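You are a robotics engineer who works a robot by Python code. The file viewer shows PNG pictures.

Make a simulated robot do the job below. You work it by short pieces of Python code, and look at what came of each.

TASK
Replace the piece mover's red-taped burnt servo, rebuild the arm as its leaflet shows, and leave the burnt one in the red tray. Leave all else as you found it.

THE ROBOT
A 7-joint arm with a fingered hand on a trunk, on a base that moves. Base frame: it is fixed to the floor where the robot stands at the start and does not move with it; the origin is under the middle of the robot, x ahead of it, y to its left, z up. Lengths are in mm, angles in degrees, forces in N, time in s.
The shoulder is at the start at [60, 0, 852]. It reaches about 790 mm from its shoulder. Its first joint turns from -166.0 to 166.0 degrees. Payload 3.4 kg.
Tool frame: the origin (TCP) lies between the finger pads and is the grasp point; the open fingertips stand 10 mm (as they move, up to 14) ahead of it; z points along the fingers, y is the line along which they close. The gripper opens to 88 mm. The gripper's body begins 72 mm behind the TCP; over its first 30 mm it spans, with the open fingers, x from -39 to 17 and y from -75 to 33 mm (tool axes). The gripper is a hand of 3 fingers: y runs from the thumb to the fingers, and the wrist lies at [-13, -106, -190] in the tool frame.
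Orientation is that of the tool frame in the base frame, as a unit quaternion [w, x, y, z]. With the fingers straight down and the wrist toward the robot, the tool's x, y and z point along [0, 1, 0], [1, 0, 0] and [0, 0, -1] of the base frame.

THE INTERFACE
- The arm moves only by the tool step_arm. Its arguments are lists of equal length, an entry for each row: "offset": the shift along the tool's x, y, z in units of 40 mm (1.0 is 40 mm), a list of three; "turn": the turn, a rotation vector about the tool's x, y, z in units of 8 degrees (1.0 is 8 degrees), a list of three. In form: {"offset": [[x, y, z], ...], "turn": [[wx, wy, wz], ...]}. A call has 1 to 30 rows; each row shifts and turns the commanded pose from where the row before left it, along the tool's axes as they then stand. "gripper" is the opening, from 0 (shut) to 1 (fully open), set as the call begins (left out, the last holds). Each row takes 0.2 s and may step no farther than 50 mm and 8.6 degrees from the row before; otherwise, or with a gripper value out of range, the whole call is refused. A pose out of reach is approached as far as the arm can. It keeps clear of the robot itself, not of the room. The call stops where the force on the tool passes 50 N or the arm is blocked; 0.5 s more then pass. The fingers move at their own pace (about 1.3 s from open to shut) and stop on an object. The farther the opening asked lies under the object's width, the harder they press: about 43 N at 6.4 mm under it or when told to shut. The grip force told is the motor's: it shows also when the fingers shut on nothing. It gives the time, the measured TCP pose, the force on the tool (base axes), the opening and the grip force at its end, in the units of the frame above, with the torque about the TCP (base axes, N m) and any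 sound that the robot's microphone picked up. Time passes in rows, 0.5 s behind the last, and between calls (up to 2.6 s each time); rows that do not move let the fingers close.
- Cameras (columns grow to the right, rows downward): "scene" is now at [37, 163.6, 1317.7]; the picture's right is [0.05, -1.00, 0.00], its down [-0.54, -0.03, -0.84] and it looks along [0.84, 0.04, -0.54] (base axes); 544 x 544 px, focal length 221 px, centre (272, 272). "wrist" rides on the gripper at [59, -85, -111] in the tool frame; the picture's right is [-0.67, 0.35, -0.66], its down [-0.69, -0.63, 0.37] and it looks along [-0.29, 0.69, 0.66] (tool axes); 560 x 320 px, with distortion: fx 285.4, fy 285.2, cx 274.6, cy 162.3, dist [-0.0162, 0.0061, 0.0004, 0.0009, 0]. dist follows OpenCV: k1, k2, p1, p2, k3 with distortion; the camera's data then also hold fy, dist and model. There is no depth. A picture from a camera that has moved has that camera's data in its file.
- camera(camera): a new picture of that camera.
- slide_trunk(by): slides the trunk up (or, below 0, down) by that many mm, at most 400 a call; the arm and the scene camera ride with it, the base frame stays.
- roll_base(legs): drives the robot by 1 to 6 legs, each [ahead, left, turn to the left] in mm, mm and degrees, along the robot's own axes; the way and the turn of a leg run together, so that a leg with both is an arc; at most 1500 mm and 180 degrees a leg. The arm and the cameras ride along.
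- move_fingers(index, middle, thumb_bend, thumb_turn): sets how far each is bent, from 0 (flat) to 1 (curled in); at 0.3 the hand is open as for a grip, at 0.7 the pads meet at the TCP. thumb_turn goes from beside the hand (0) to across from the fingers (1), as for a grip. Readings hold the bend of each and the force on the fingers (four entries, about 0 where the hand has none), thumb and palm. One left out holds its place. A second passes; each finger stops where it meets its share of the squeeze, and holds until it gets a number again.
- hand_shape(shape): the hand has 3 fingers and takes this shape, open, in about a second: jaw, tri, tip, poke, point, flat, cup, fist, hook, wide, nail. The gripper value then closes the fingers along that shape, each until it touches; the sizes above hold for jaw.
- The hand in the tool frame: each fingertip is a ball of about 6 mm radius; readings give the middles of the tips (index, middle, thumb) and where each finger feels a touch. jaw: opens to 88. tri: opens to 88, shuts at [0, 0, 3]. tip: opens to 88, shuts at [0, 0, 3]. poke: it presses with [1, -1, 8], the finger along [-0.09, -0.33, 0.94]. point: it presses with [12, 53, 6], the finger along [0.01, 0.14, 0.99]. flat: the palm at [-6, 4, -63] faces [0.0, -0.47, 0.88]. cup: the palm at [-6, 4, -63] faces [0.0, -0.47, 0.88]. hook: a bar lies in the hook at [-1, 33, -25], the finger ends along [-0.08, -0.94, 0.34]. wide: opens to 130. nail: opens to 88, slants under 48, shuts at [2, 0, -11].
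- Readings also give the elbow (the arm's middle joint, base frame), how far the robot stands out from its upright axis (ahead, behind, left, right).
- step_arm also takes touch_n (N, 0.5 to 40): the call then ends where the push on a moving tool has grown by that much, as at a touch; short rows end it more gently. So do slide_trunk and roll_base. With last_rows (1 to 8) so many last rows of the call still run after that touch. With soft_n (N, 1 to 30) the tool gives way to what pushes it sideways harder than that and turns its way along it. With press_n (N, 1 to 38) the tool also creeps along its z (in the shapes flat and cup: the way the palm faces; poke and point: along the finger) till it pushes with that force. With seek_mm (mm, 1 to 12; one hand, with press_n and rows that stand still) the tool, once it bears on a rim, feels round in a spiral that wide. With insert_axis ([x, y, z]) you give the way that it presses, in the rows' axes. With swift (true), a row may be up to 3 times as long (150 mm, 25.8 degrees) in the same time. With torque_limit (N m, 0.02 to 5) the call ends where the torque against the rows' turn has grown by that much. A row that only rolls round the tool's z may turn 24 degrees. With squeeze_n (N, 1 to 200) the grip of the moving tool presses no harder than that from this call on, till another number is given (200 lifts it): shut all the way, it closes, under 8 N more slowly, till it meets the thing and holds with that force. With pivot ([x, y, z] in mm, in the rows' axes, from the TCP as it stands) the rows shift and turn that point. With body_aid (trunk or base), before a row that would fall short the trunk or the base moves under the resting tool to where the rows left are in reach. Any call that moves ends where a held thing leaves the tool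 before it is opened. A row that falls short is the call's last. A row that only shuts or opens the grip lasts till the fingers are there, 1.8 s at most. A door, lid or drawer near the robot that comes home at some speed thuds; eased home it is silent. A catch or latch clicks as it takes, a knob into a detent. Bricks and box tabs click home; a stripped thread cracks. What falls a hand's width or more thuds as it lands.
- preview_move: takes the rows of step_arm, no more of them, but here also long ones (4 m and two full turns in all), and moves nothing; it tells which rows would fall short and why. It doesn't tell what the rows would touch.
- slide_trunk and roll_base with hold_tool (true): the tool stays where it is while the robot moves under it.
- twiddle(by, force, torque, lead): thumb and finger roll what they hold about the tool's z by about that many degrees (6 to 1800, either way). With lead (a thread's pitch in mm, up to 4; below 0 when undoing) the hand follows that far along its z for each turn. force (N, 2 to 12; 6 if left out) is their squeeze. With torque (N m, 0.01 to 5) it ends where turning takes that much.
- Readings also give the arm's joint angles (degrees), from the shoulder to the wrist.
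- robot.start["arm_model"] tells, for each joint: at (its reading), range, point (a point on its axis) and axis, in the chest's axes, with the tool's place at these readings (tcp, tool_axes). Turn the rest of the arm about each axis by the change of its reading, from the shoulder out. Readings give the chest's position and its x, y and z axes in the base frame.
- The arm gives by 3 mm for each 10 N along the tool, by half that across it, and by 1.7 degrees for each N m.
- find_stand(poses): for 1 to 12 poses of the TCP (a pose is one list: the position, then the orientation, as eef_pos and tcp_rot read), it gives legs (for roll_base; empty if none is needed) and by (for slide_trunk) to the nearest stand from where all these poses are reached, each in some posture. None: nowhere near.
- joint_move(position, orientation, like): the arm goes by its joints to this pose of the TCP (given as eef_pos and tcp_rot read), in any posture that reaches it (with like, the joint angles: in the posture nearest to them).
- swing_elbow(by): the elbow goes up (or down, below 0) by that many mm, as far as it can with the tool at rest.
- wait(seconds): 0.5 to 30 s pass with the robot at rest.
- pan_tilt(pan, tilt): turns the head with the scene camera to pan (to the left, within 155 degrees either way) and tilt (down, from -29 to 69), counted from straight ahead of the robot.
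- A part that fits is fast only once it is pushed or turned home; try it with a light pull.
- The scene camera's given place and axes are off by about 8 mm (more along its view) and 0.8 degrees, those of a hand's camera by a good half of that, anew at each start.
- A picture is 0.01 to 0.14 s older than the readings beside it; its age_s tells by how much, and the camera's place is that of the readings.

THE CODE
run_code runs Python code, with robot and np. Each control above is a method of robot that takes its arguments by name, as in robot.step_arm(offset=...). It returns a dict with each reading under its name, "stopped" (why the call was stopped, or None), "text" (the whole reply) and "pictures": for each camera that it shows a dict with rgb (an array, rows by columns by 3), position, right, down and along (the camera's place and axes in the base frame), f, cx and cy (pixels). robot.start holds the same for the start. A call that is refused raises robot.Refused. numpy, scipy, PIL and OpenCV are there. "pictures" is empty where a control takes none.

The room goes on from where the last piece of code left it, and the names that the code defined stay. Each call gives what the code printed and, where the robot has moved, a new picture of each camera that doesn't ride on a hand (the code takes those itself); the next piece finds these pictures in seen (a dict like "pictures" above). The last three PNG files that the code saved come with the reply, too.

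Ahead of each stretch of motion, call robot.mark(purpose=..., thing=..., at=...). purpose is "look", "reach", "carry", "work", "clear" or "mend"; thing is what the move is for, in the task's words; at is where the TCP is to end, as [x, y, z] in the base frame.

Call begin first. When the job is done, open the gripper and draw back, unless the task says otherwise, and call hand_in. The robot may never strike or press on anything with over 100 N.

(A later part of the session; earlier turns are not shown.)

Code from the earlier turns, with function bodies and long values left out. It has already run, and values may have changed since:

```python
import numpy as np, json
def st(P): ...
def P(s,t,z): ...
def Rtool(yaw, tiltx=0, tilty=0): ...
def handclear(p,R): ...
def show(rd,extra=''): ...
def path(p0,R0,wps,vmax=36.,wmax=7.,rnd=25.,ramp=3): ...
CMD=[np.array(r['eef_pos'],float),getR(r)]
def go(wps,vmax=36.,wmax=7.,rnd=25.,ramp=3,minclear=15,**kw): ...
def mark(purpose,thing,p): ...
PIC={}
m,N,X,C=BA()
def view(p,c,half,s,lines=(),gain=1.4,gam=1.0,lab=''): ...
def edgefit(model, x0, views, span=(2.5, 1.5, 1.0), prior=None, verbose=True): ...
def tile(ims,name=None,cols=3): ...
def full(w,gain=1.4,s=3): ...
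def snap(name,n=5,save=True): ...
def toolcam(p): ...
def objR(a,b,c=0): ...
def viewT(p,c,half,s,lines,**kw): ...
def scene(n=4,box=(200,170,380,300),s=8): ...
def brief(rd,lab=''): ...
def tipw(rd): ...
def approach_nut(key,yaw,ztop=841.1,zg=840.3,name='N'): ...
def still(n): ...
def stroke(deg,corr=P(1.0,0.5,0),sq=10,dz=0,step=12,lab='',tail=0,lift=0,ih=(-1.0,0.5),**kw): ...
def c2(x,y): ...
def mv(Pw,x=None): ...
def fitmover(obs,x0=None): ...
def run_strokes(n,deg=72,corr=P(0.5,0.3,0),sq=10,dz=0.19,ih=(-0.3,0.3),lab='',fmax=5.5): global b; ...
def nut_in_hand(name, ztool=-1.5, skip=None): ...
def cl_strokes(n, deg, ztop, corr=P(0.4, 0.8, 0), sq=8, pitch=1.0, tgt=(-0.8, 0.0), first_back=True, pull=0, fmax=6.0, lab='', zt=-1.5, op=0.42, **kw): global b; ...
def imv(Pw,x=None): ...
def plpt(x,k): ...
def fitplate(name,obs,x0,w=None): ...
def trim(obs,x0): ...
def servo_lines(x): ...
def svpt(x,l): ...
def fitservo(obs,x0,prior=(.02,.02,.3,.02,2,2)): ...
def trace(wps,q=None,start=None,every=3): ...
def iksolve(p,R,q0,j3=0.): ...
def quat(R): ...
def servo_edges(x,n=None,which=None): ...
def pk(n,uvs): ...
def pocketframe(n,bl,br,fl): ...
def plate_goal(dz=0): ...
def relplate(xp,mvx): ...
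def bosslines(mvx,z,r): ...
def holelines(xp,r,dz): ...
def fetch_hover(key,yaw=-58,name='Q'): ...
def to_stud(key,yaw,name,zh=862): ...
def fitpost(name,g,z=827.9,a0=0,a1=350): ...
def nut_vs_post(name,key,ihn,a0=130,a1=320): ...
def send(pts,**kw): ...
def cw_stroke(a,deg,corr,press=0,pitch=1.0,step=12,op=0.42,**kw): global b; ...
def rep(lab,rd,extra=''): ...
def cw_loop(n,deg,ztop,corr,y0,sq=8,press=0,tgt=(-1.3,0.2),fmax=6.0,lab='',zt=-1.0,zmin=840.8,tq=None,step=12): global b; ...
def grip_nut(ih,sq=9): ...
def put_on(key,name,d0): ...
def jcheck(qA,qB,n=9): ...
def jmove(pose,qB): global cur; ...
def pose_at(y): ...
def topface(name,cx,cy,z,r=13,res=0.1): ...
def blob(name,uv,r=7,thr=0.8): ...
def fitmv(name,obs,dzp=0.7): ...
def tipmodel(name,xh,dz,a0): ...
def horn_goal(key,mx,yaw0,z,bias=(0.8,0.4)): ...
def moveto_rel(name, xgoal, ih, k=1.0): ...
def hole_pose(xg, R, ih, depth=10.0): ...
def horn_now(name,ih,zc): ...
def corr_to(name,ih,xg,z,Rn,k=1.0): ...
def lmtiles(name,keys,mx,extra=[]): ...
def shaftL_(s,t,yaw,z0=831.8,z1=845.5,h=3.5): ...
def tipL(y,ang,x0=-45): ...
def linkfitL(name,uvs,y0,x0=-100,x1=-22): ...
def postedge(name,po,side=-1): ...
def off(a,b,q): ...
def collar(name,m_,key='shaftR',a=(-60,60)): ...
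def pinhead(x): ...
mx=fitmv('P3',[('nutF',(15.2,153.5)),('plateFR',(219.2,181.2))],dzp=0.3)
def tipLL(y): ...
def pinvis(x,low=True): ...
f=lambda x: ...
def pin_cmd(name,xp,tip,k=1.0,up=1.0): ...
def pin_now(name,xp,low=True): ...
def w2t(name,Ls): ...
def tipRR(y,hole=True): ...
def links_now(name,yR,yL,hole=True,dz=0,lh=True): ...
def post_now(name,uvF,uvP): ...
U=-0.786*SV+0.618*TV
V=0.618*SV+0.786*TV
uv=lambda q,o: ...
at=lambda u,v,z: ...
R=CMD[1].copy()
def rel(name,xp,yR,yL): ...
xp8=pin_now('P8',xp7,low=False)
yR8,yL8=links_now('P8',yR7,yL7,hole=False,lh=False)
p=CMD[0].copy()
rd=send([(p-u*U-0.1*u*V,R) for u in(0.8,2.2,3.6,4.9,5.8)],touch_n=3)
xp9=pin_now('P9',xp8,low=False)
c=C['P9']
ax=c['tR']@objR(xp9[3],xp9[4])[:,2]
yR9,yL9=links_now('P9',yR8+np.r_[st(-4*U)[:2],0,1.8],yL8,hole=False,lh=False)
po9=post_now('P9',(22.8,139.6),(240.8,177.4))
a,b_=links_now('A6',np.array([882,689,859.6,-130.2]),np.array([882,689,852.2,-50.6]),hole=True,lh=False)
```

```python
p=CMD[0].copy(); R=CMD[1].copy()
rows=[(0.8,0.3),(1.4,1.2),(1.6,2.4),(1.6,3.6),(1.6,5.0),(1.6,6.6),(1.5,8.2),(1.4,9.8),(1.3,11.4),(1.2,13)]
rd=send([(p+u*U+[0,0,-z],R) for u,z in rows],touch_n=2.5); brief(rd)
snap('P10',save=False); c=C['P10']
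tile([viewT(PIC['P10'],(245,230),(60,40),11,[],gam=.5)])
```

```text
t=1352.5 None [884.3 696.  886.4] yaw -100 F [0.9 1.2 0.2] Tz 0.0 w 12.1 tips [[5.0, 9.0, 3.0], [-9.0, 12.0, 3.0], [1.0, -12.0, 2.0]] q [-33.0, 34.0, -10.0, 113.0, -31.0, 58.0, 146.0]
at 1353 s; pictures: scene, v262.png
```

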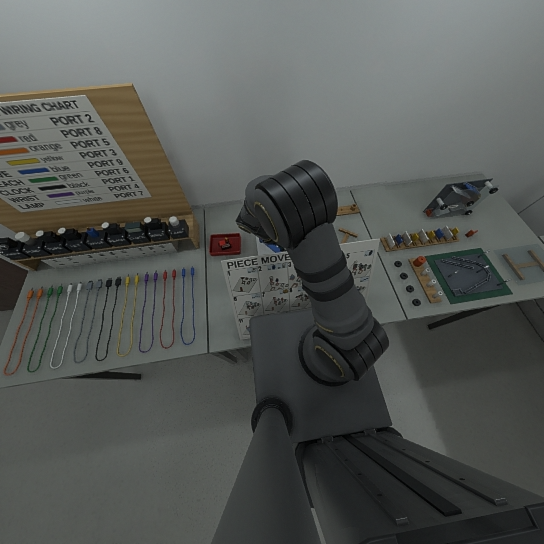

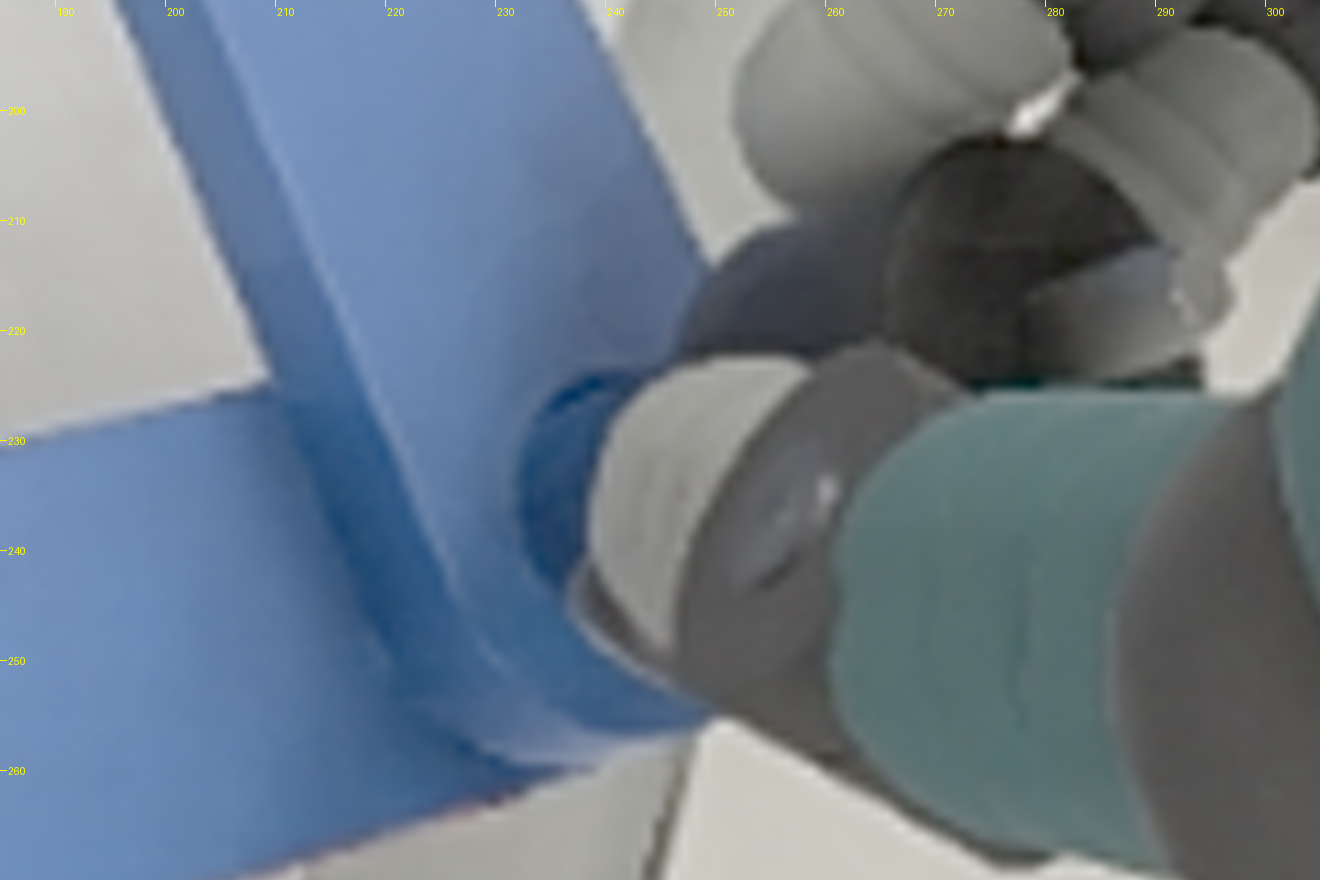

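```python
p=CMD[0].copy()
rd=send([(p+[0,0,-z],R) for z in(1.5,4,6.8,9.6,12.2,14.2,15.6,16.7,17.6,18.4,19.1)],touch_n=4); show(rd); print(rd['fingertips'],rd.get('sound'))
snap('P11',save=False); c=C['P11']
tile([viewT(PIC['P11'],(255,225),(60,40),7,[],gam=.5),viewT(PIC['A5'],(255,225),(60,40),7,[],gam=.5)],cols=2)
```

```text
t=1355.2 stop= stopped in row 11: the force on the tool changed by as much as was asked; the commanded pose now lies on the row's line, as far along as the tool got tcp [883.8 695.8 869.3] yaw -100.0 zax [0.021 0.036] F [-0.3  1.3  1.4] Tq [-0.01  0.04 -0.04] w 12.2 grip 8.5 ff [3.8, 6.7, 0.0, 0.0, 9.7, 0.0]
   q [-32.8, 36.9, -10.4, 111.9, -31.5, 56.5, 147.0] elbow [ 827.7  509.5 1304.6] clear {'up': 192, 'el': 210, 'fore': 50, 'hand': 46} trunk 2.0 {'touch': [[1.9, 5.9, 2.6], [-7.8, 9.6, 2.0], [-1.0, -9.4, 1.4]]}
[[4.8, 9.4, 2.8], [-9.0, 12.3, 3.4], [-0.3, -13.2, 2.1]] None
at 1355 s; pictures: scene, v263.png
```

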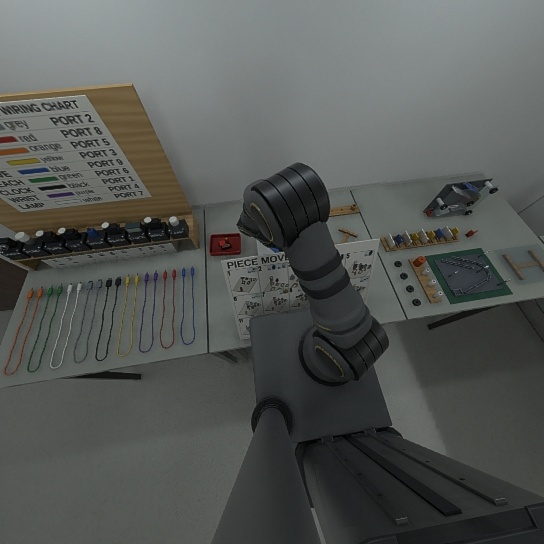

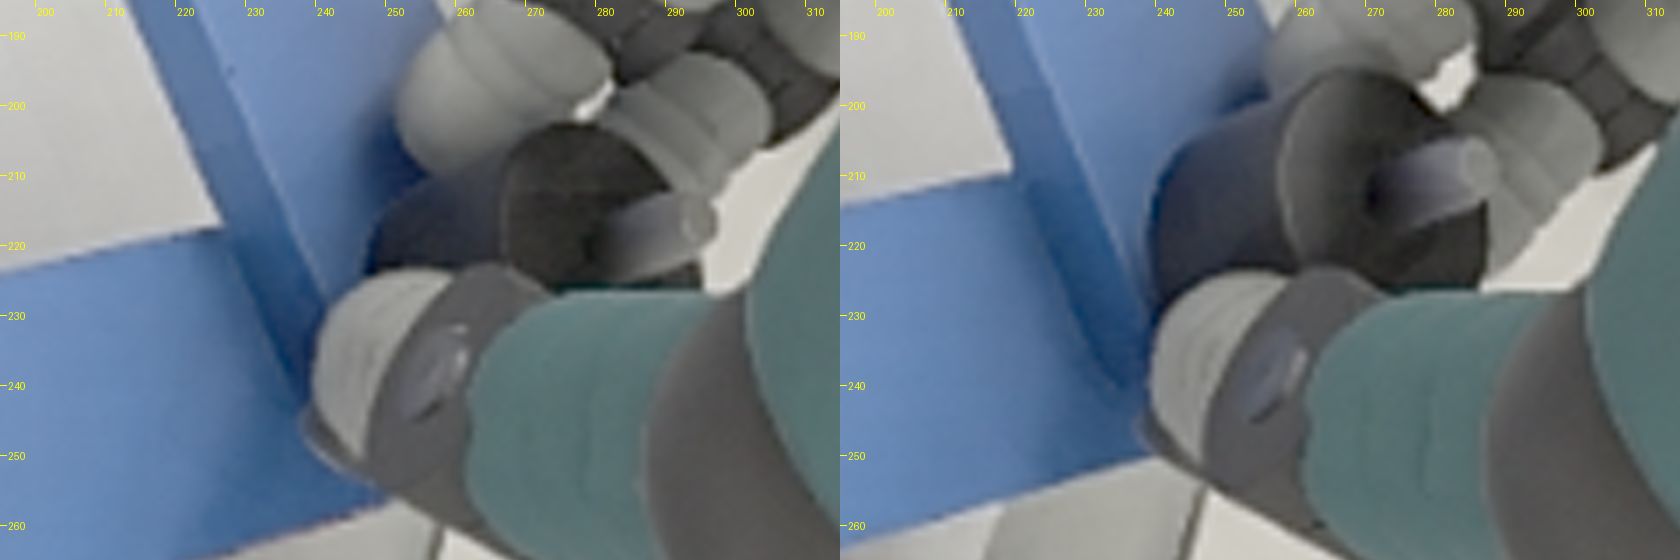

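```python
mark('clear','tip pin',P(883,692,904))
rd=send([(CMD[0]+[0,0,0.4],CMD[1].copy())]*2,gripper=0.55)
rd=go([(CMD[0]+[0,0,16],CMD[1]),(P(883,692,904),Rtool(-100))],vmax=9,wmax=2,ramp=2,rnd=5); show(rd)
snap('Z1',n=8,save=False)
tile([view(C['Z1'],(150,160),(150,160),2.7,[],gam=.7,lab='now'),view(C['A3'],(150,160),(150,160),2.7,[],gam=.7,lab='start')],cols=2)
for n,s0 in[('Z1',(882.4,693)),('A3',(882.1,689))]:
    c=C[n]; x0=np.r_[c['tR'].T@(P(*s0,874.7)-c['tp']),0,0]
    x=edgefit(lambda x,nn:pinhead(x)[:5],x0,{'a':toolcam(PIC[n])},prior=[3,3,.05,2,2],span=(3,2,1.2),verbose=False)
    a,b_=links_now(n,np.array([*s0,859.6,-130.2]),np.array([*s0,852.2,-50.6]),hole=False,lh=False)
    h=c['tp']+c['tR']@x[:3]; print(n,'head',st(h),'rel right link',uv(h,P(*a[:3])))
```

```text
t=1358.6 stop= None tcp [884.  692.3 902. ] yaw -100.0 zax [-0.002  0.005] F [-0.8  0.3  0.5] Tq [ 0.    0.01 -0.05] w 46.6 grip 0.1 ff [0.0, 0.1, 0.0, 0.0, 0.1, 0.0]
   q [-31.9, 30.9, -10.1, 113.0, -29.7, 60.9, 142.1] elbow [ 843.1  494.5 1323. ] clear {'up': 194, 'el': 232, 'fore': 68, 'hand': 47} trunk 2.0 {}
right [ 882.7  691.9  859.5 -130.1] left [885.1 688.6 852.3 -51.2]
Z1 head [882.5 692.2 874.7] rel right link [0.3 0.2]
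right [ 882.5  689.7  859.6 -129.8] left [882.7 687.2 852.3 -51. ]
A3 head [881.8 689.3 874.7] rel right link [ 0.3 -0.7]
at 1359 s; pictures: scene, v264.png
```

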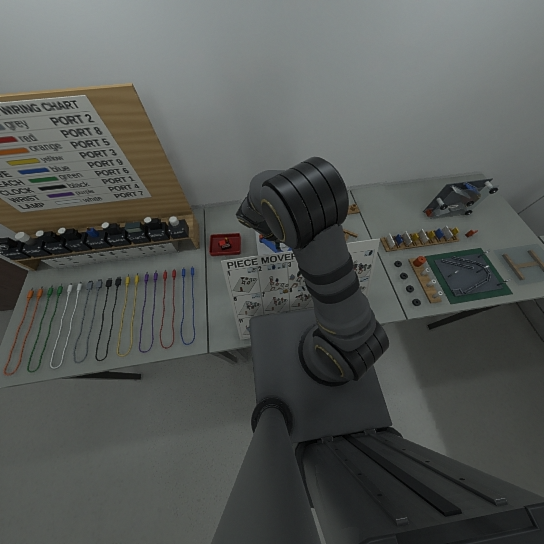

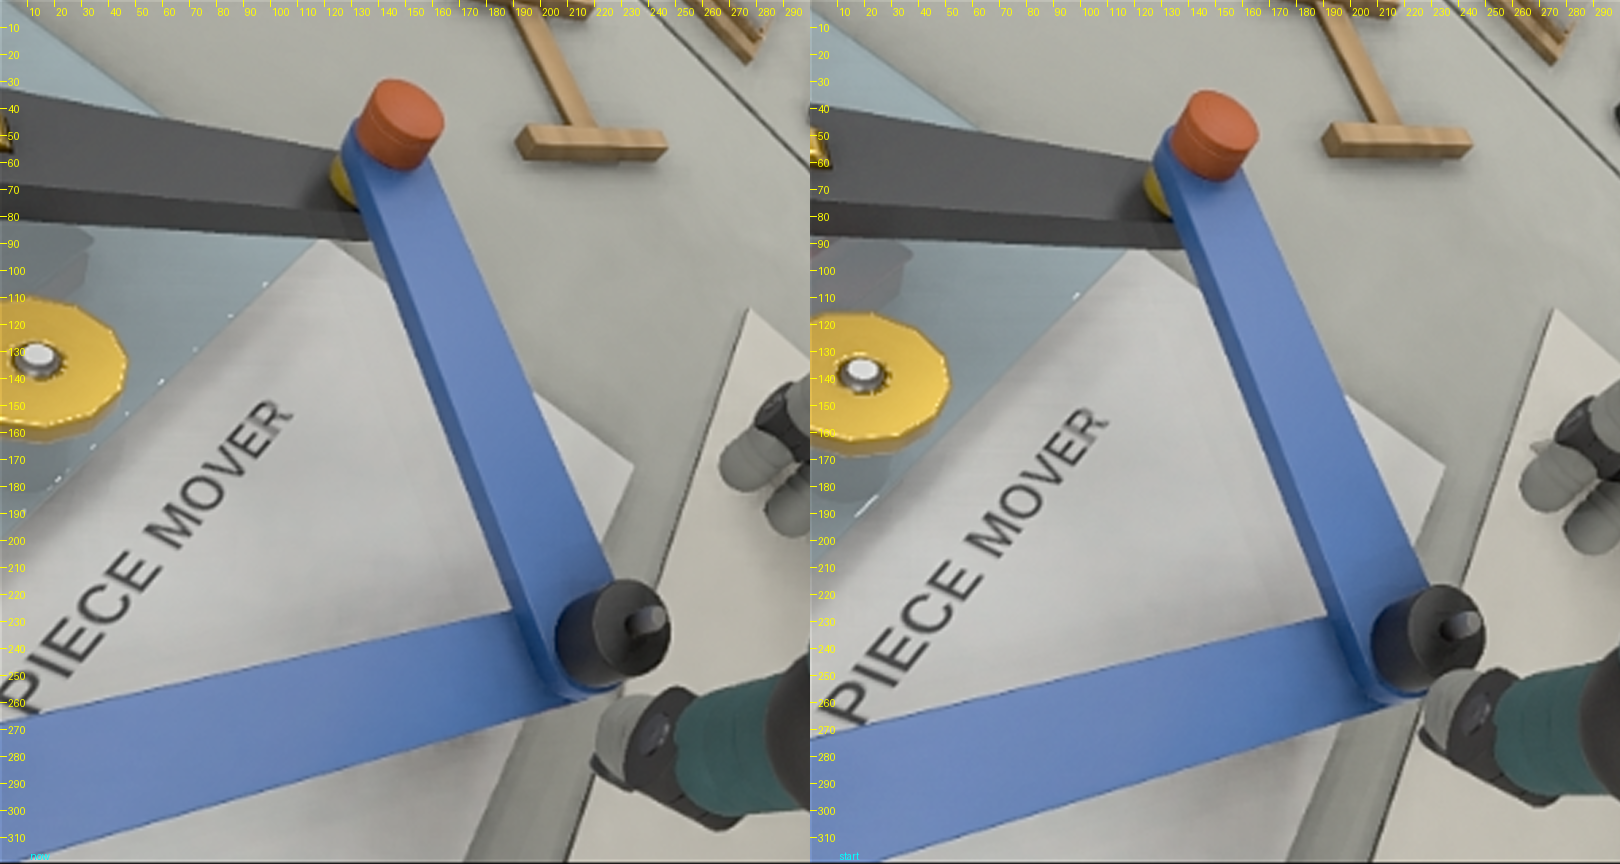

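```python
tile([view(C['Z1'],(143,55),28,12,[],gam=.7,lab='now'),view(C['A3'],(145,59),28,12,[],gam=.7,lab='start')],cols=2)
pE=P(863,702,1039); RE=Rtool(-48)
wps=[(P(880,700,965),Rtool(-92)),(pE,RE)]
q=trace(wps,every=3); print(min(handclear(*x) for x in path(CMD[0],CMD[1],wps,20,5)))
```

```text
[882.8 692.4 907.4] -100 [-32.  30. -10. 113. -30.  62. 142.] 47
    [881.  697.1 943.2] -95 [-32.  24. -10. 114. -32.  65. 137.] 45
    [877.7 700.2 974.8] -86 [-33.  18.  -9. 116. -35.  65. 130.] 45
    [873.2 700.8 994.8] -74 [-34.  11.  -8. 120. -40.  62. 123.] 48
    [ 868.6  701.3 1014.6] -63 [-34.   5.  -8. 124. -44.  59. 114.] 55
    [ 864.2  701.9 1033.7] -51 [-34.  -1.  -8. 126. -46.  55. 104.] 65
   end [-34.  -3.  -8. 127. -46.  54. 101.] {'up': 194, 'el': 337, 'fore': 142, 'hand': 67}
44.650970471577125
at 1359 s; pictures: v265.png
```

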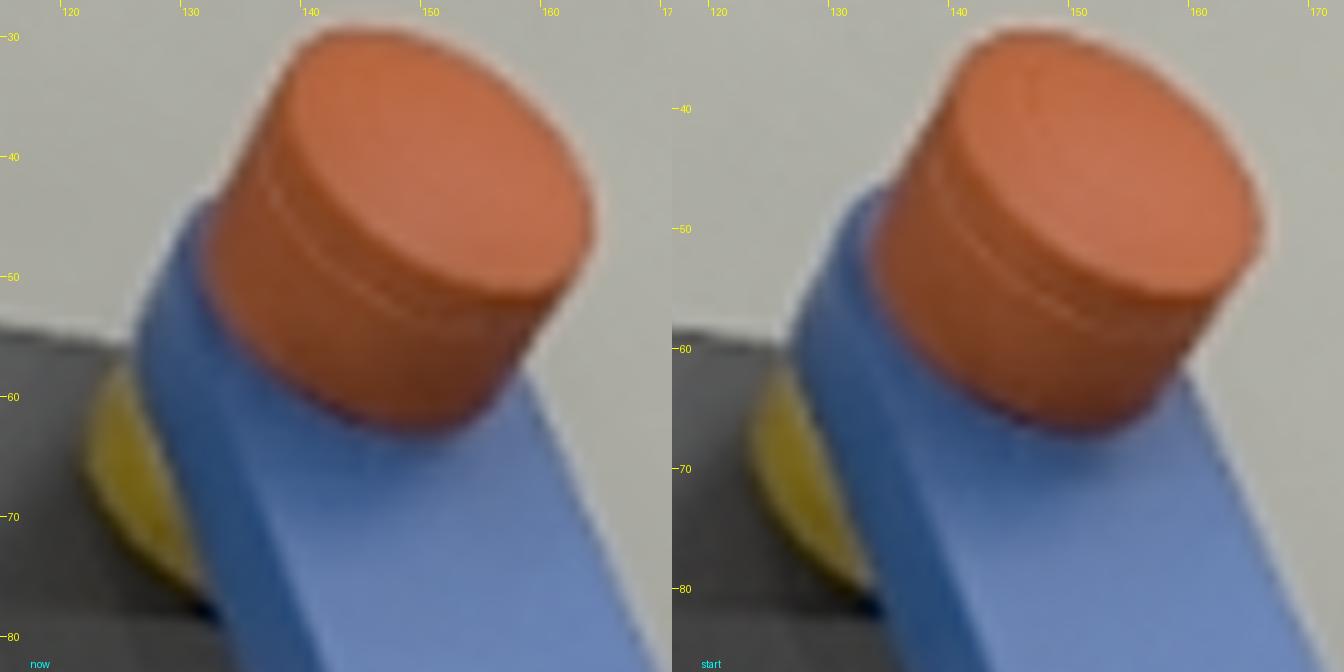

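```python
mark('clear','piece mover',pE)
rd=go(wps,vmax=22,wmax=6,rnd=20,ramp=2.5,gripper=1.0); show(rd)
snap('Z2',n=8,save=False)
tile([view(C['Z2'],(125,165),(115,135),3.6,[],gam=.75,lab='now'),view(C['A1'],(125,165),(115,135),3.6,[],gam=.75,lab='start')],cols=2)
ps=scene(6,(190,185,390,345),8)
```

```text
t=1361.5 stop= None tcp [ 866.   702.4 1040. ] yaw -47.7 zax [0.002 0.004] F [ 0.   0.4 -0.1] Tq [ 0.01 -0.    0.  ] w 82.6 grip 0.0 ff [0.1, 0.0, 0.1, 0.0, 0.0, 0.1]
   q [-33.3, -2.7, -7.9, 127.1, -46.4, 53.4, 100.8] elbow [ 912.8  373.  1375.3] clear {'up': 194, 'el': 338, 'fore': 142, 'hand': 67} trunk 2.0 {}
at 1362 s; pictures: scene, v266.png, v267.png
```

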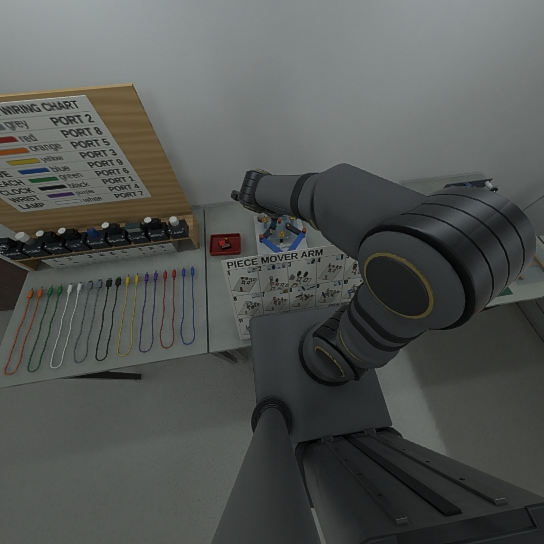

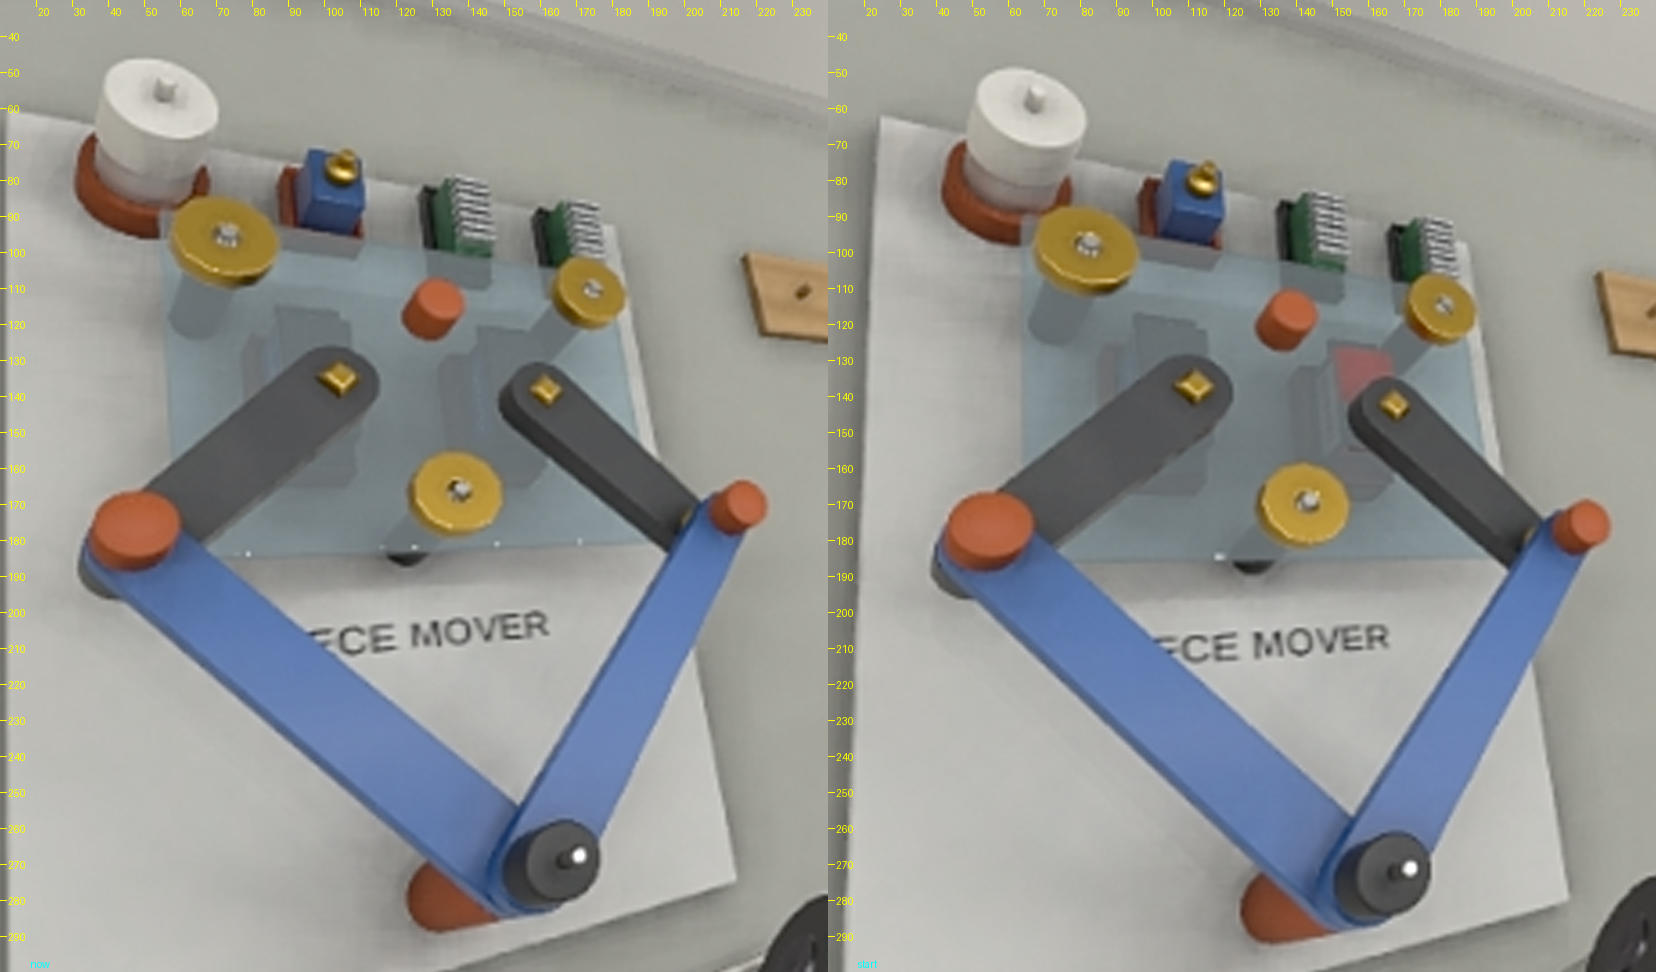

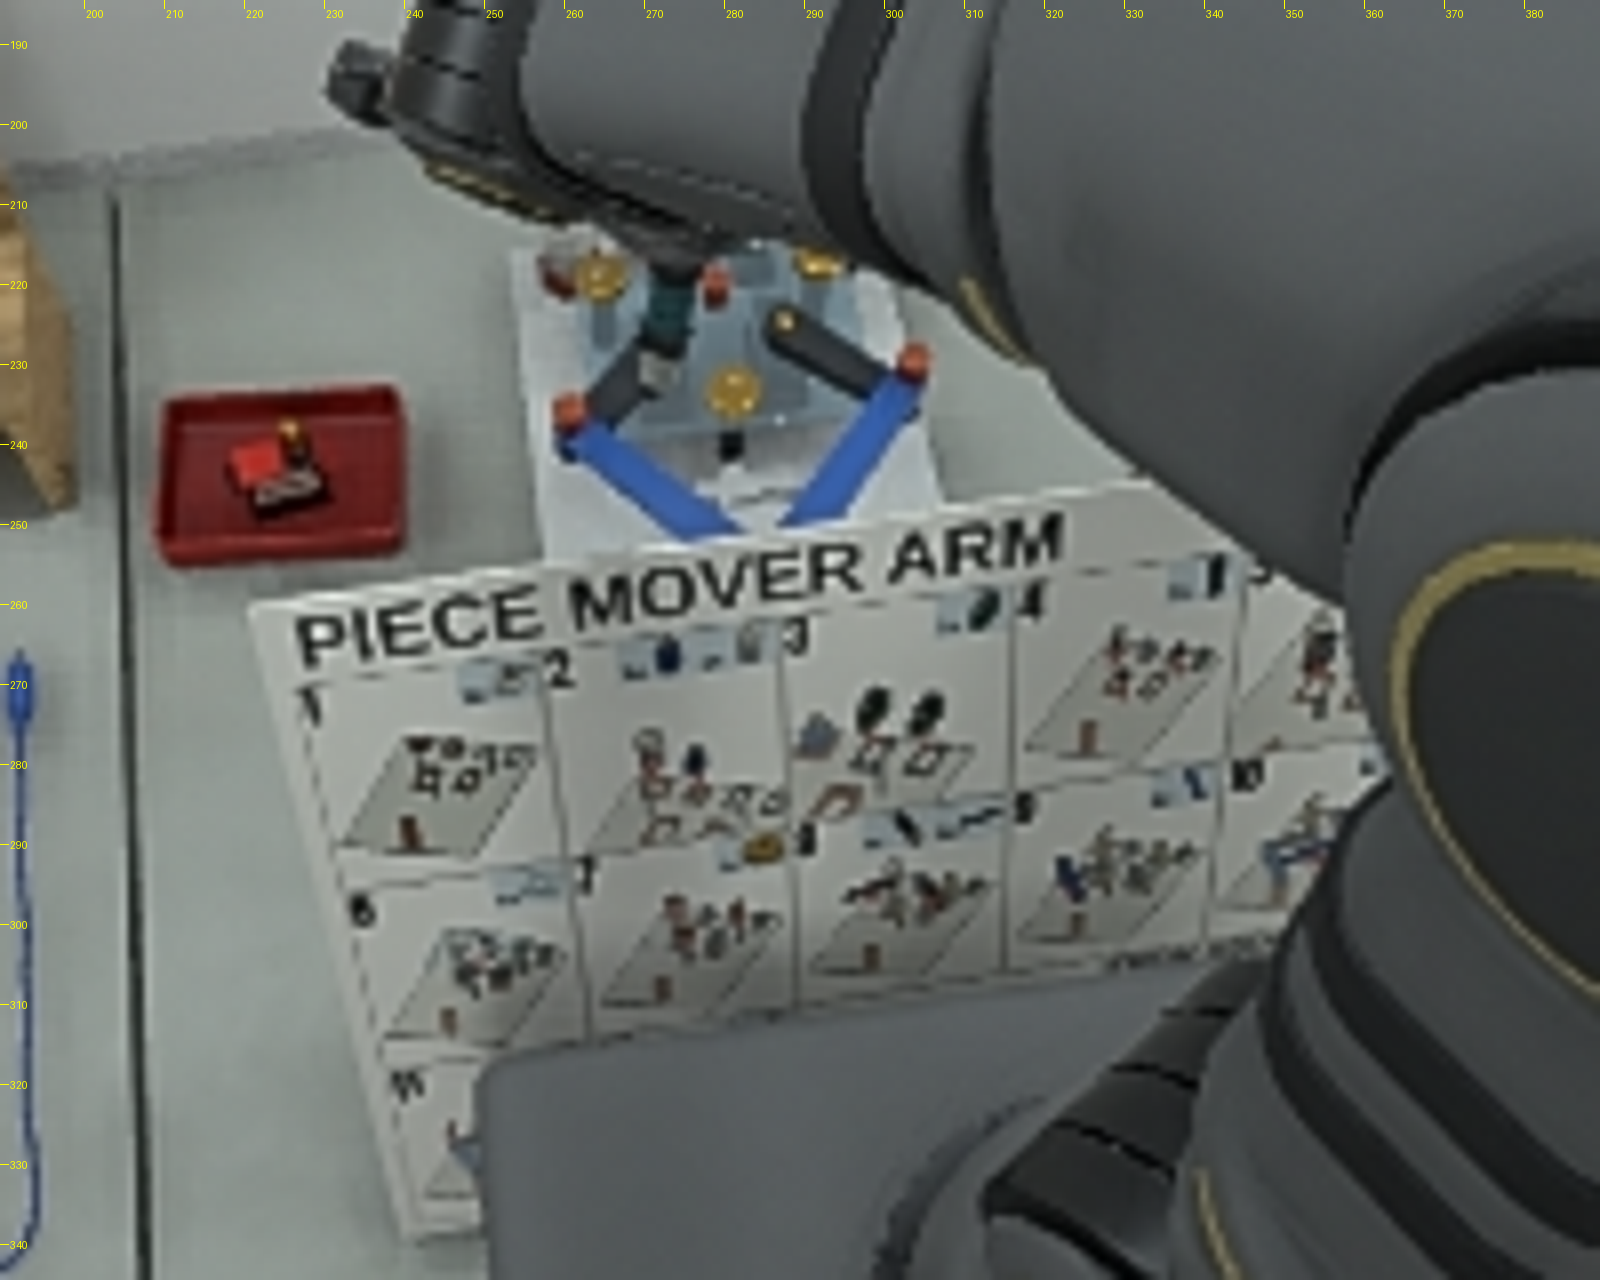

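Request:
hand_in()

```text
Handed in.
```

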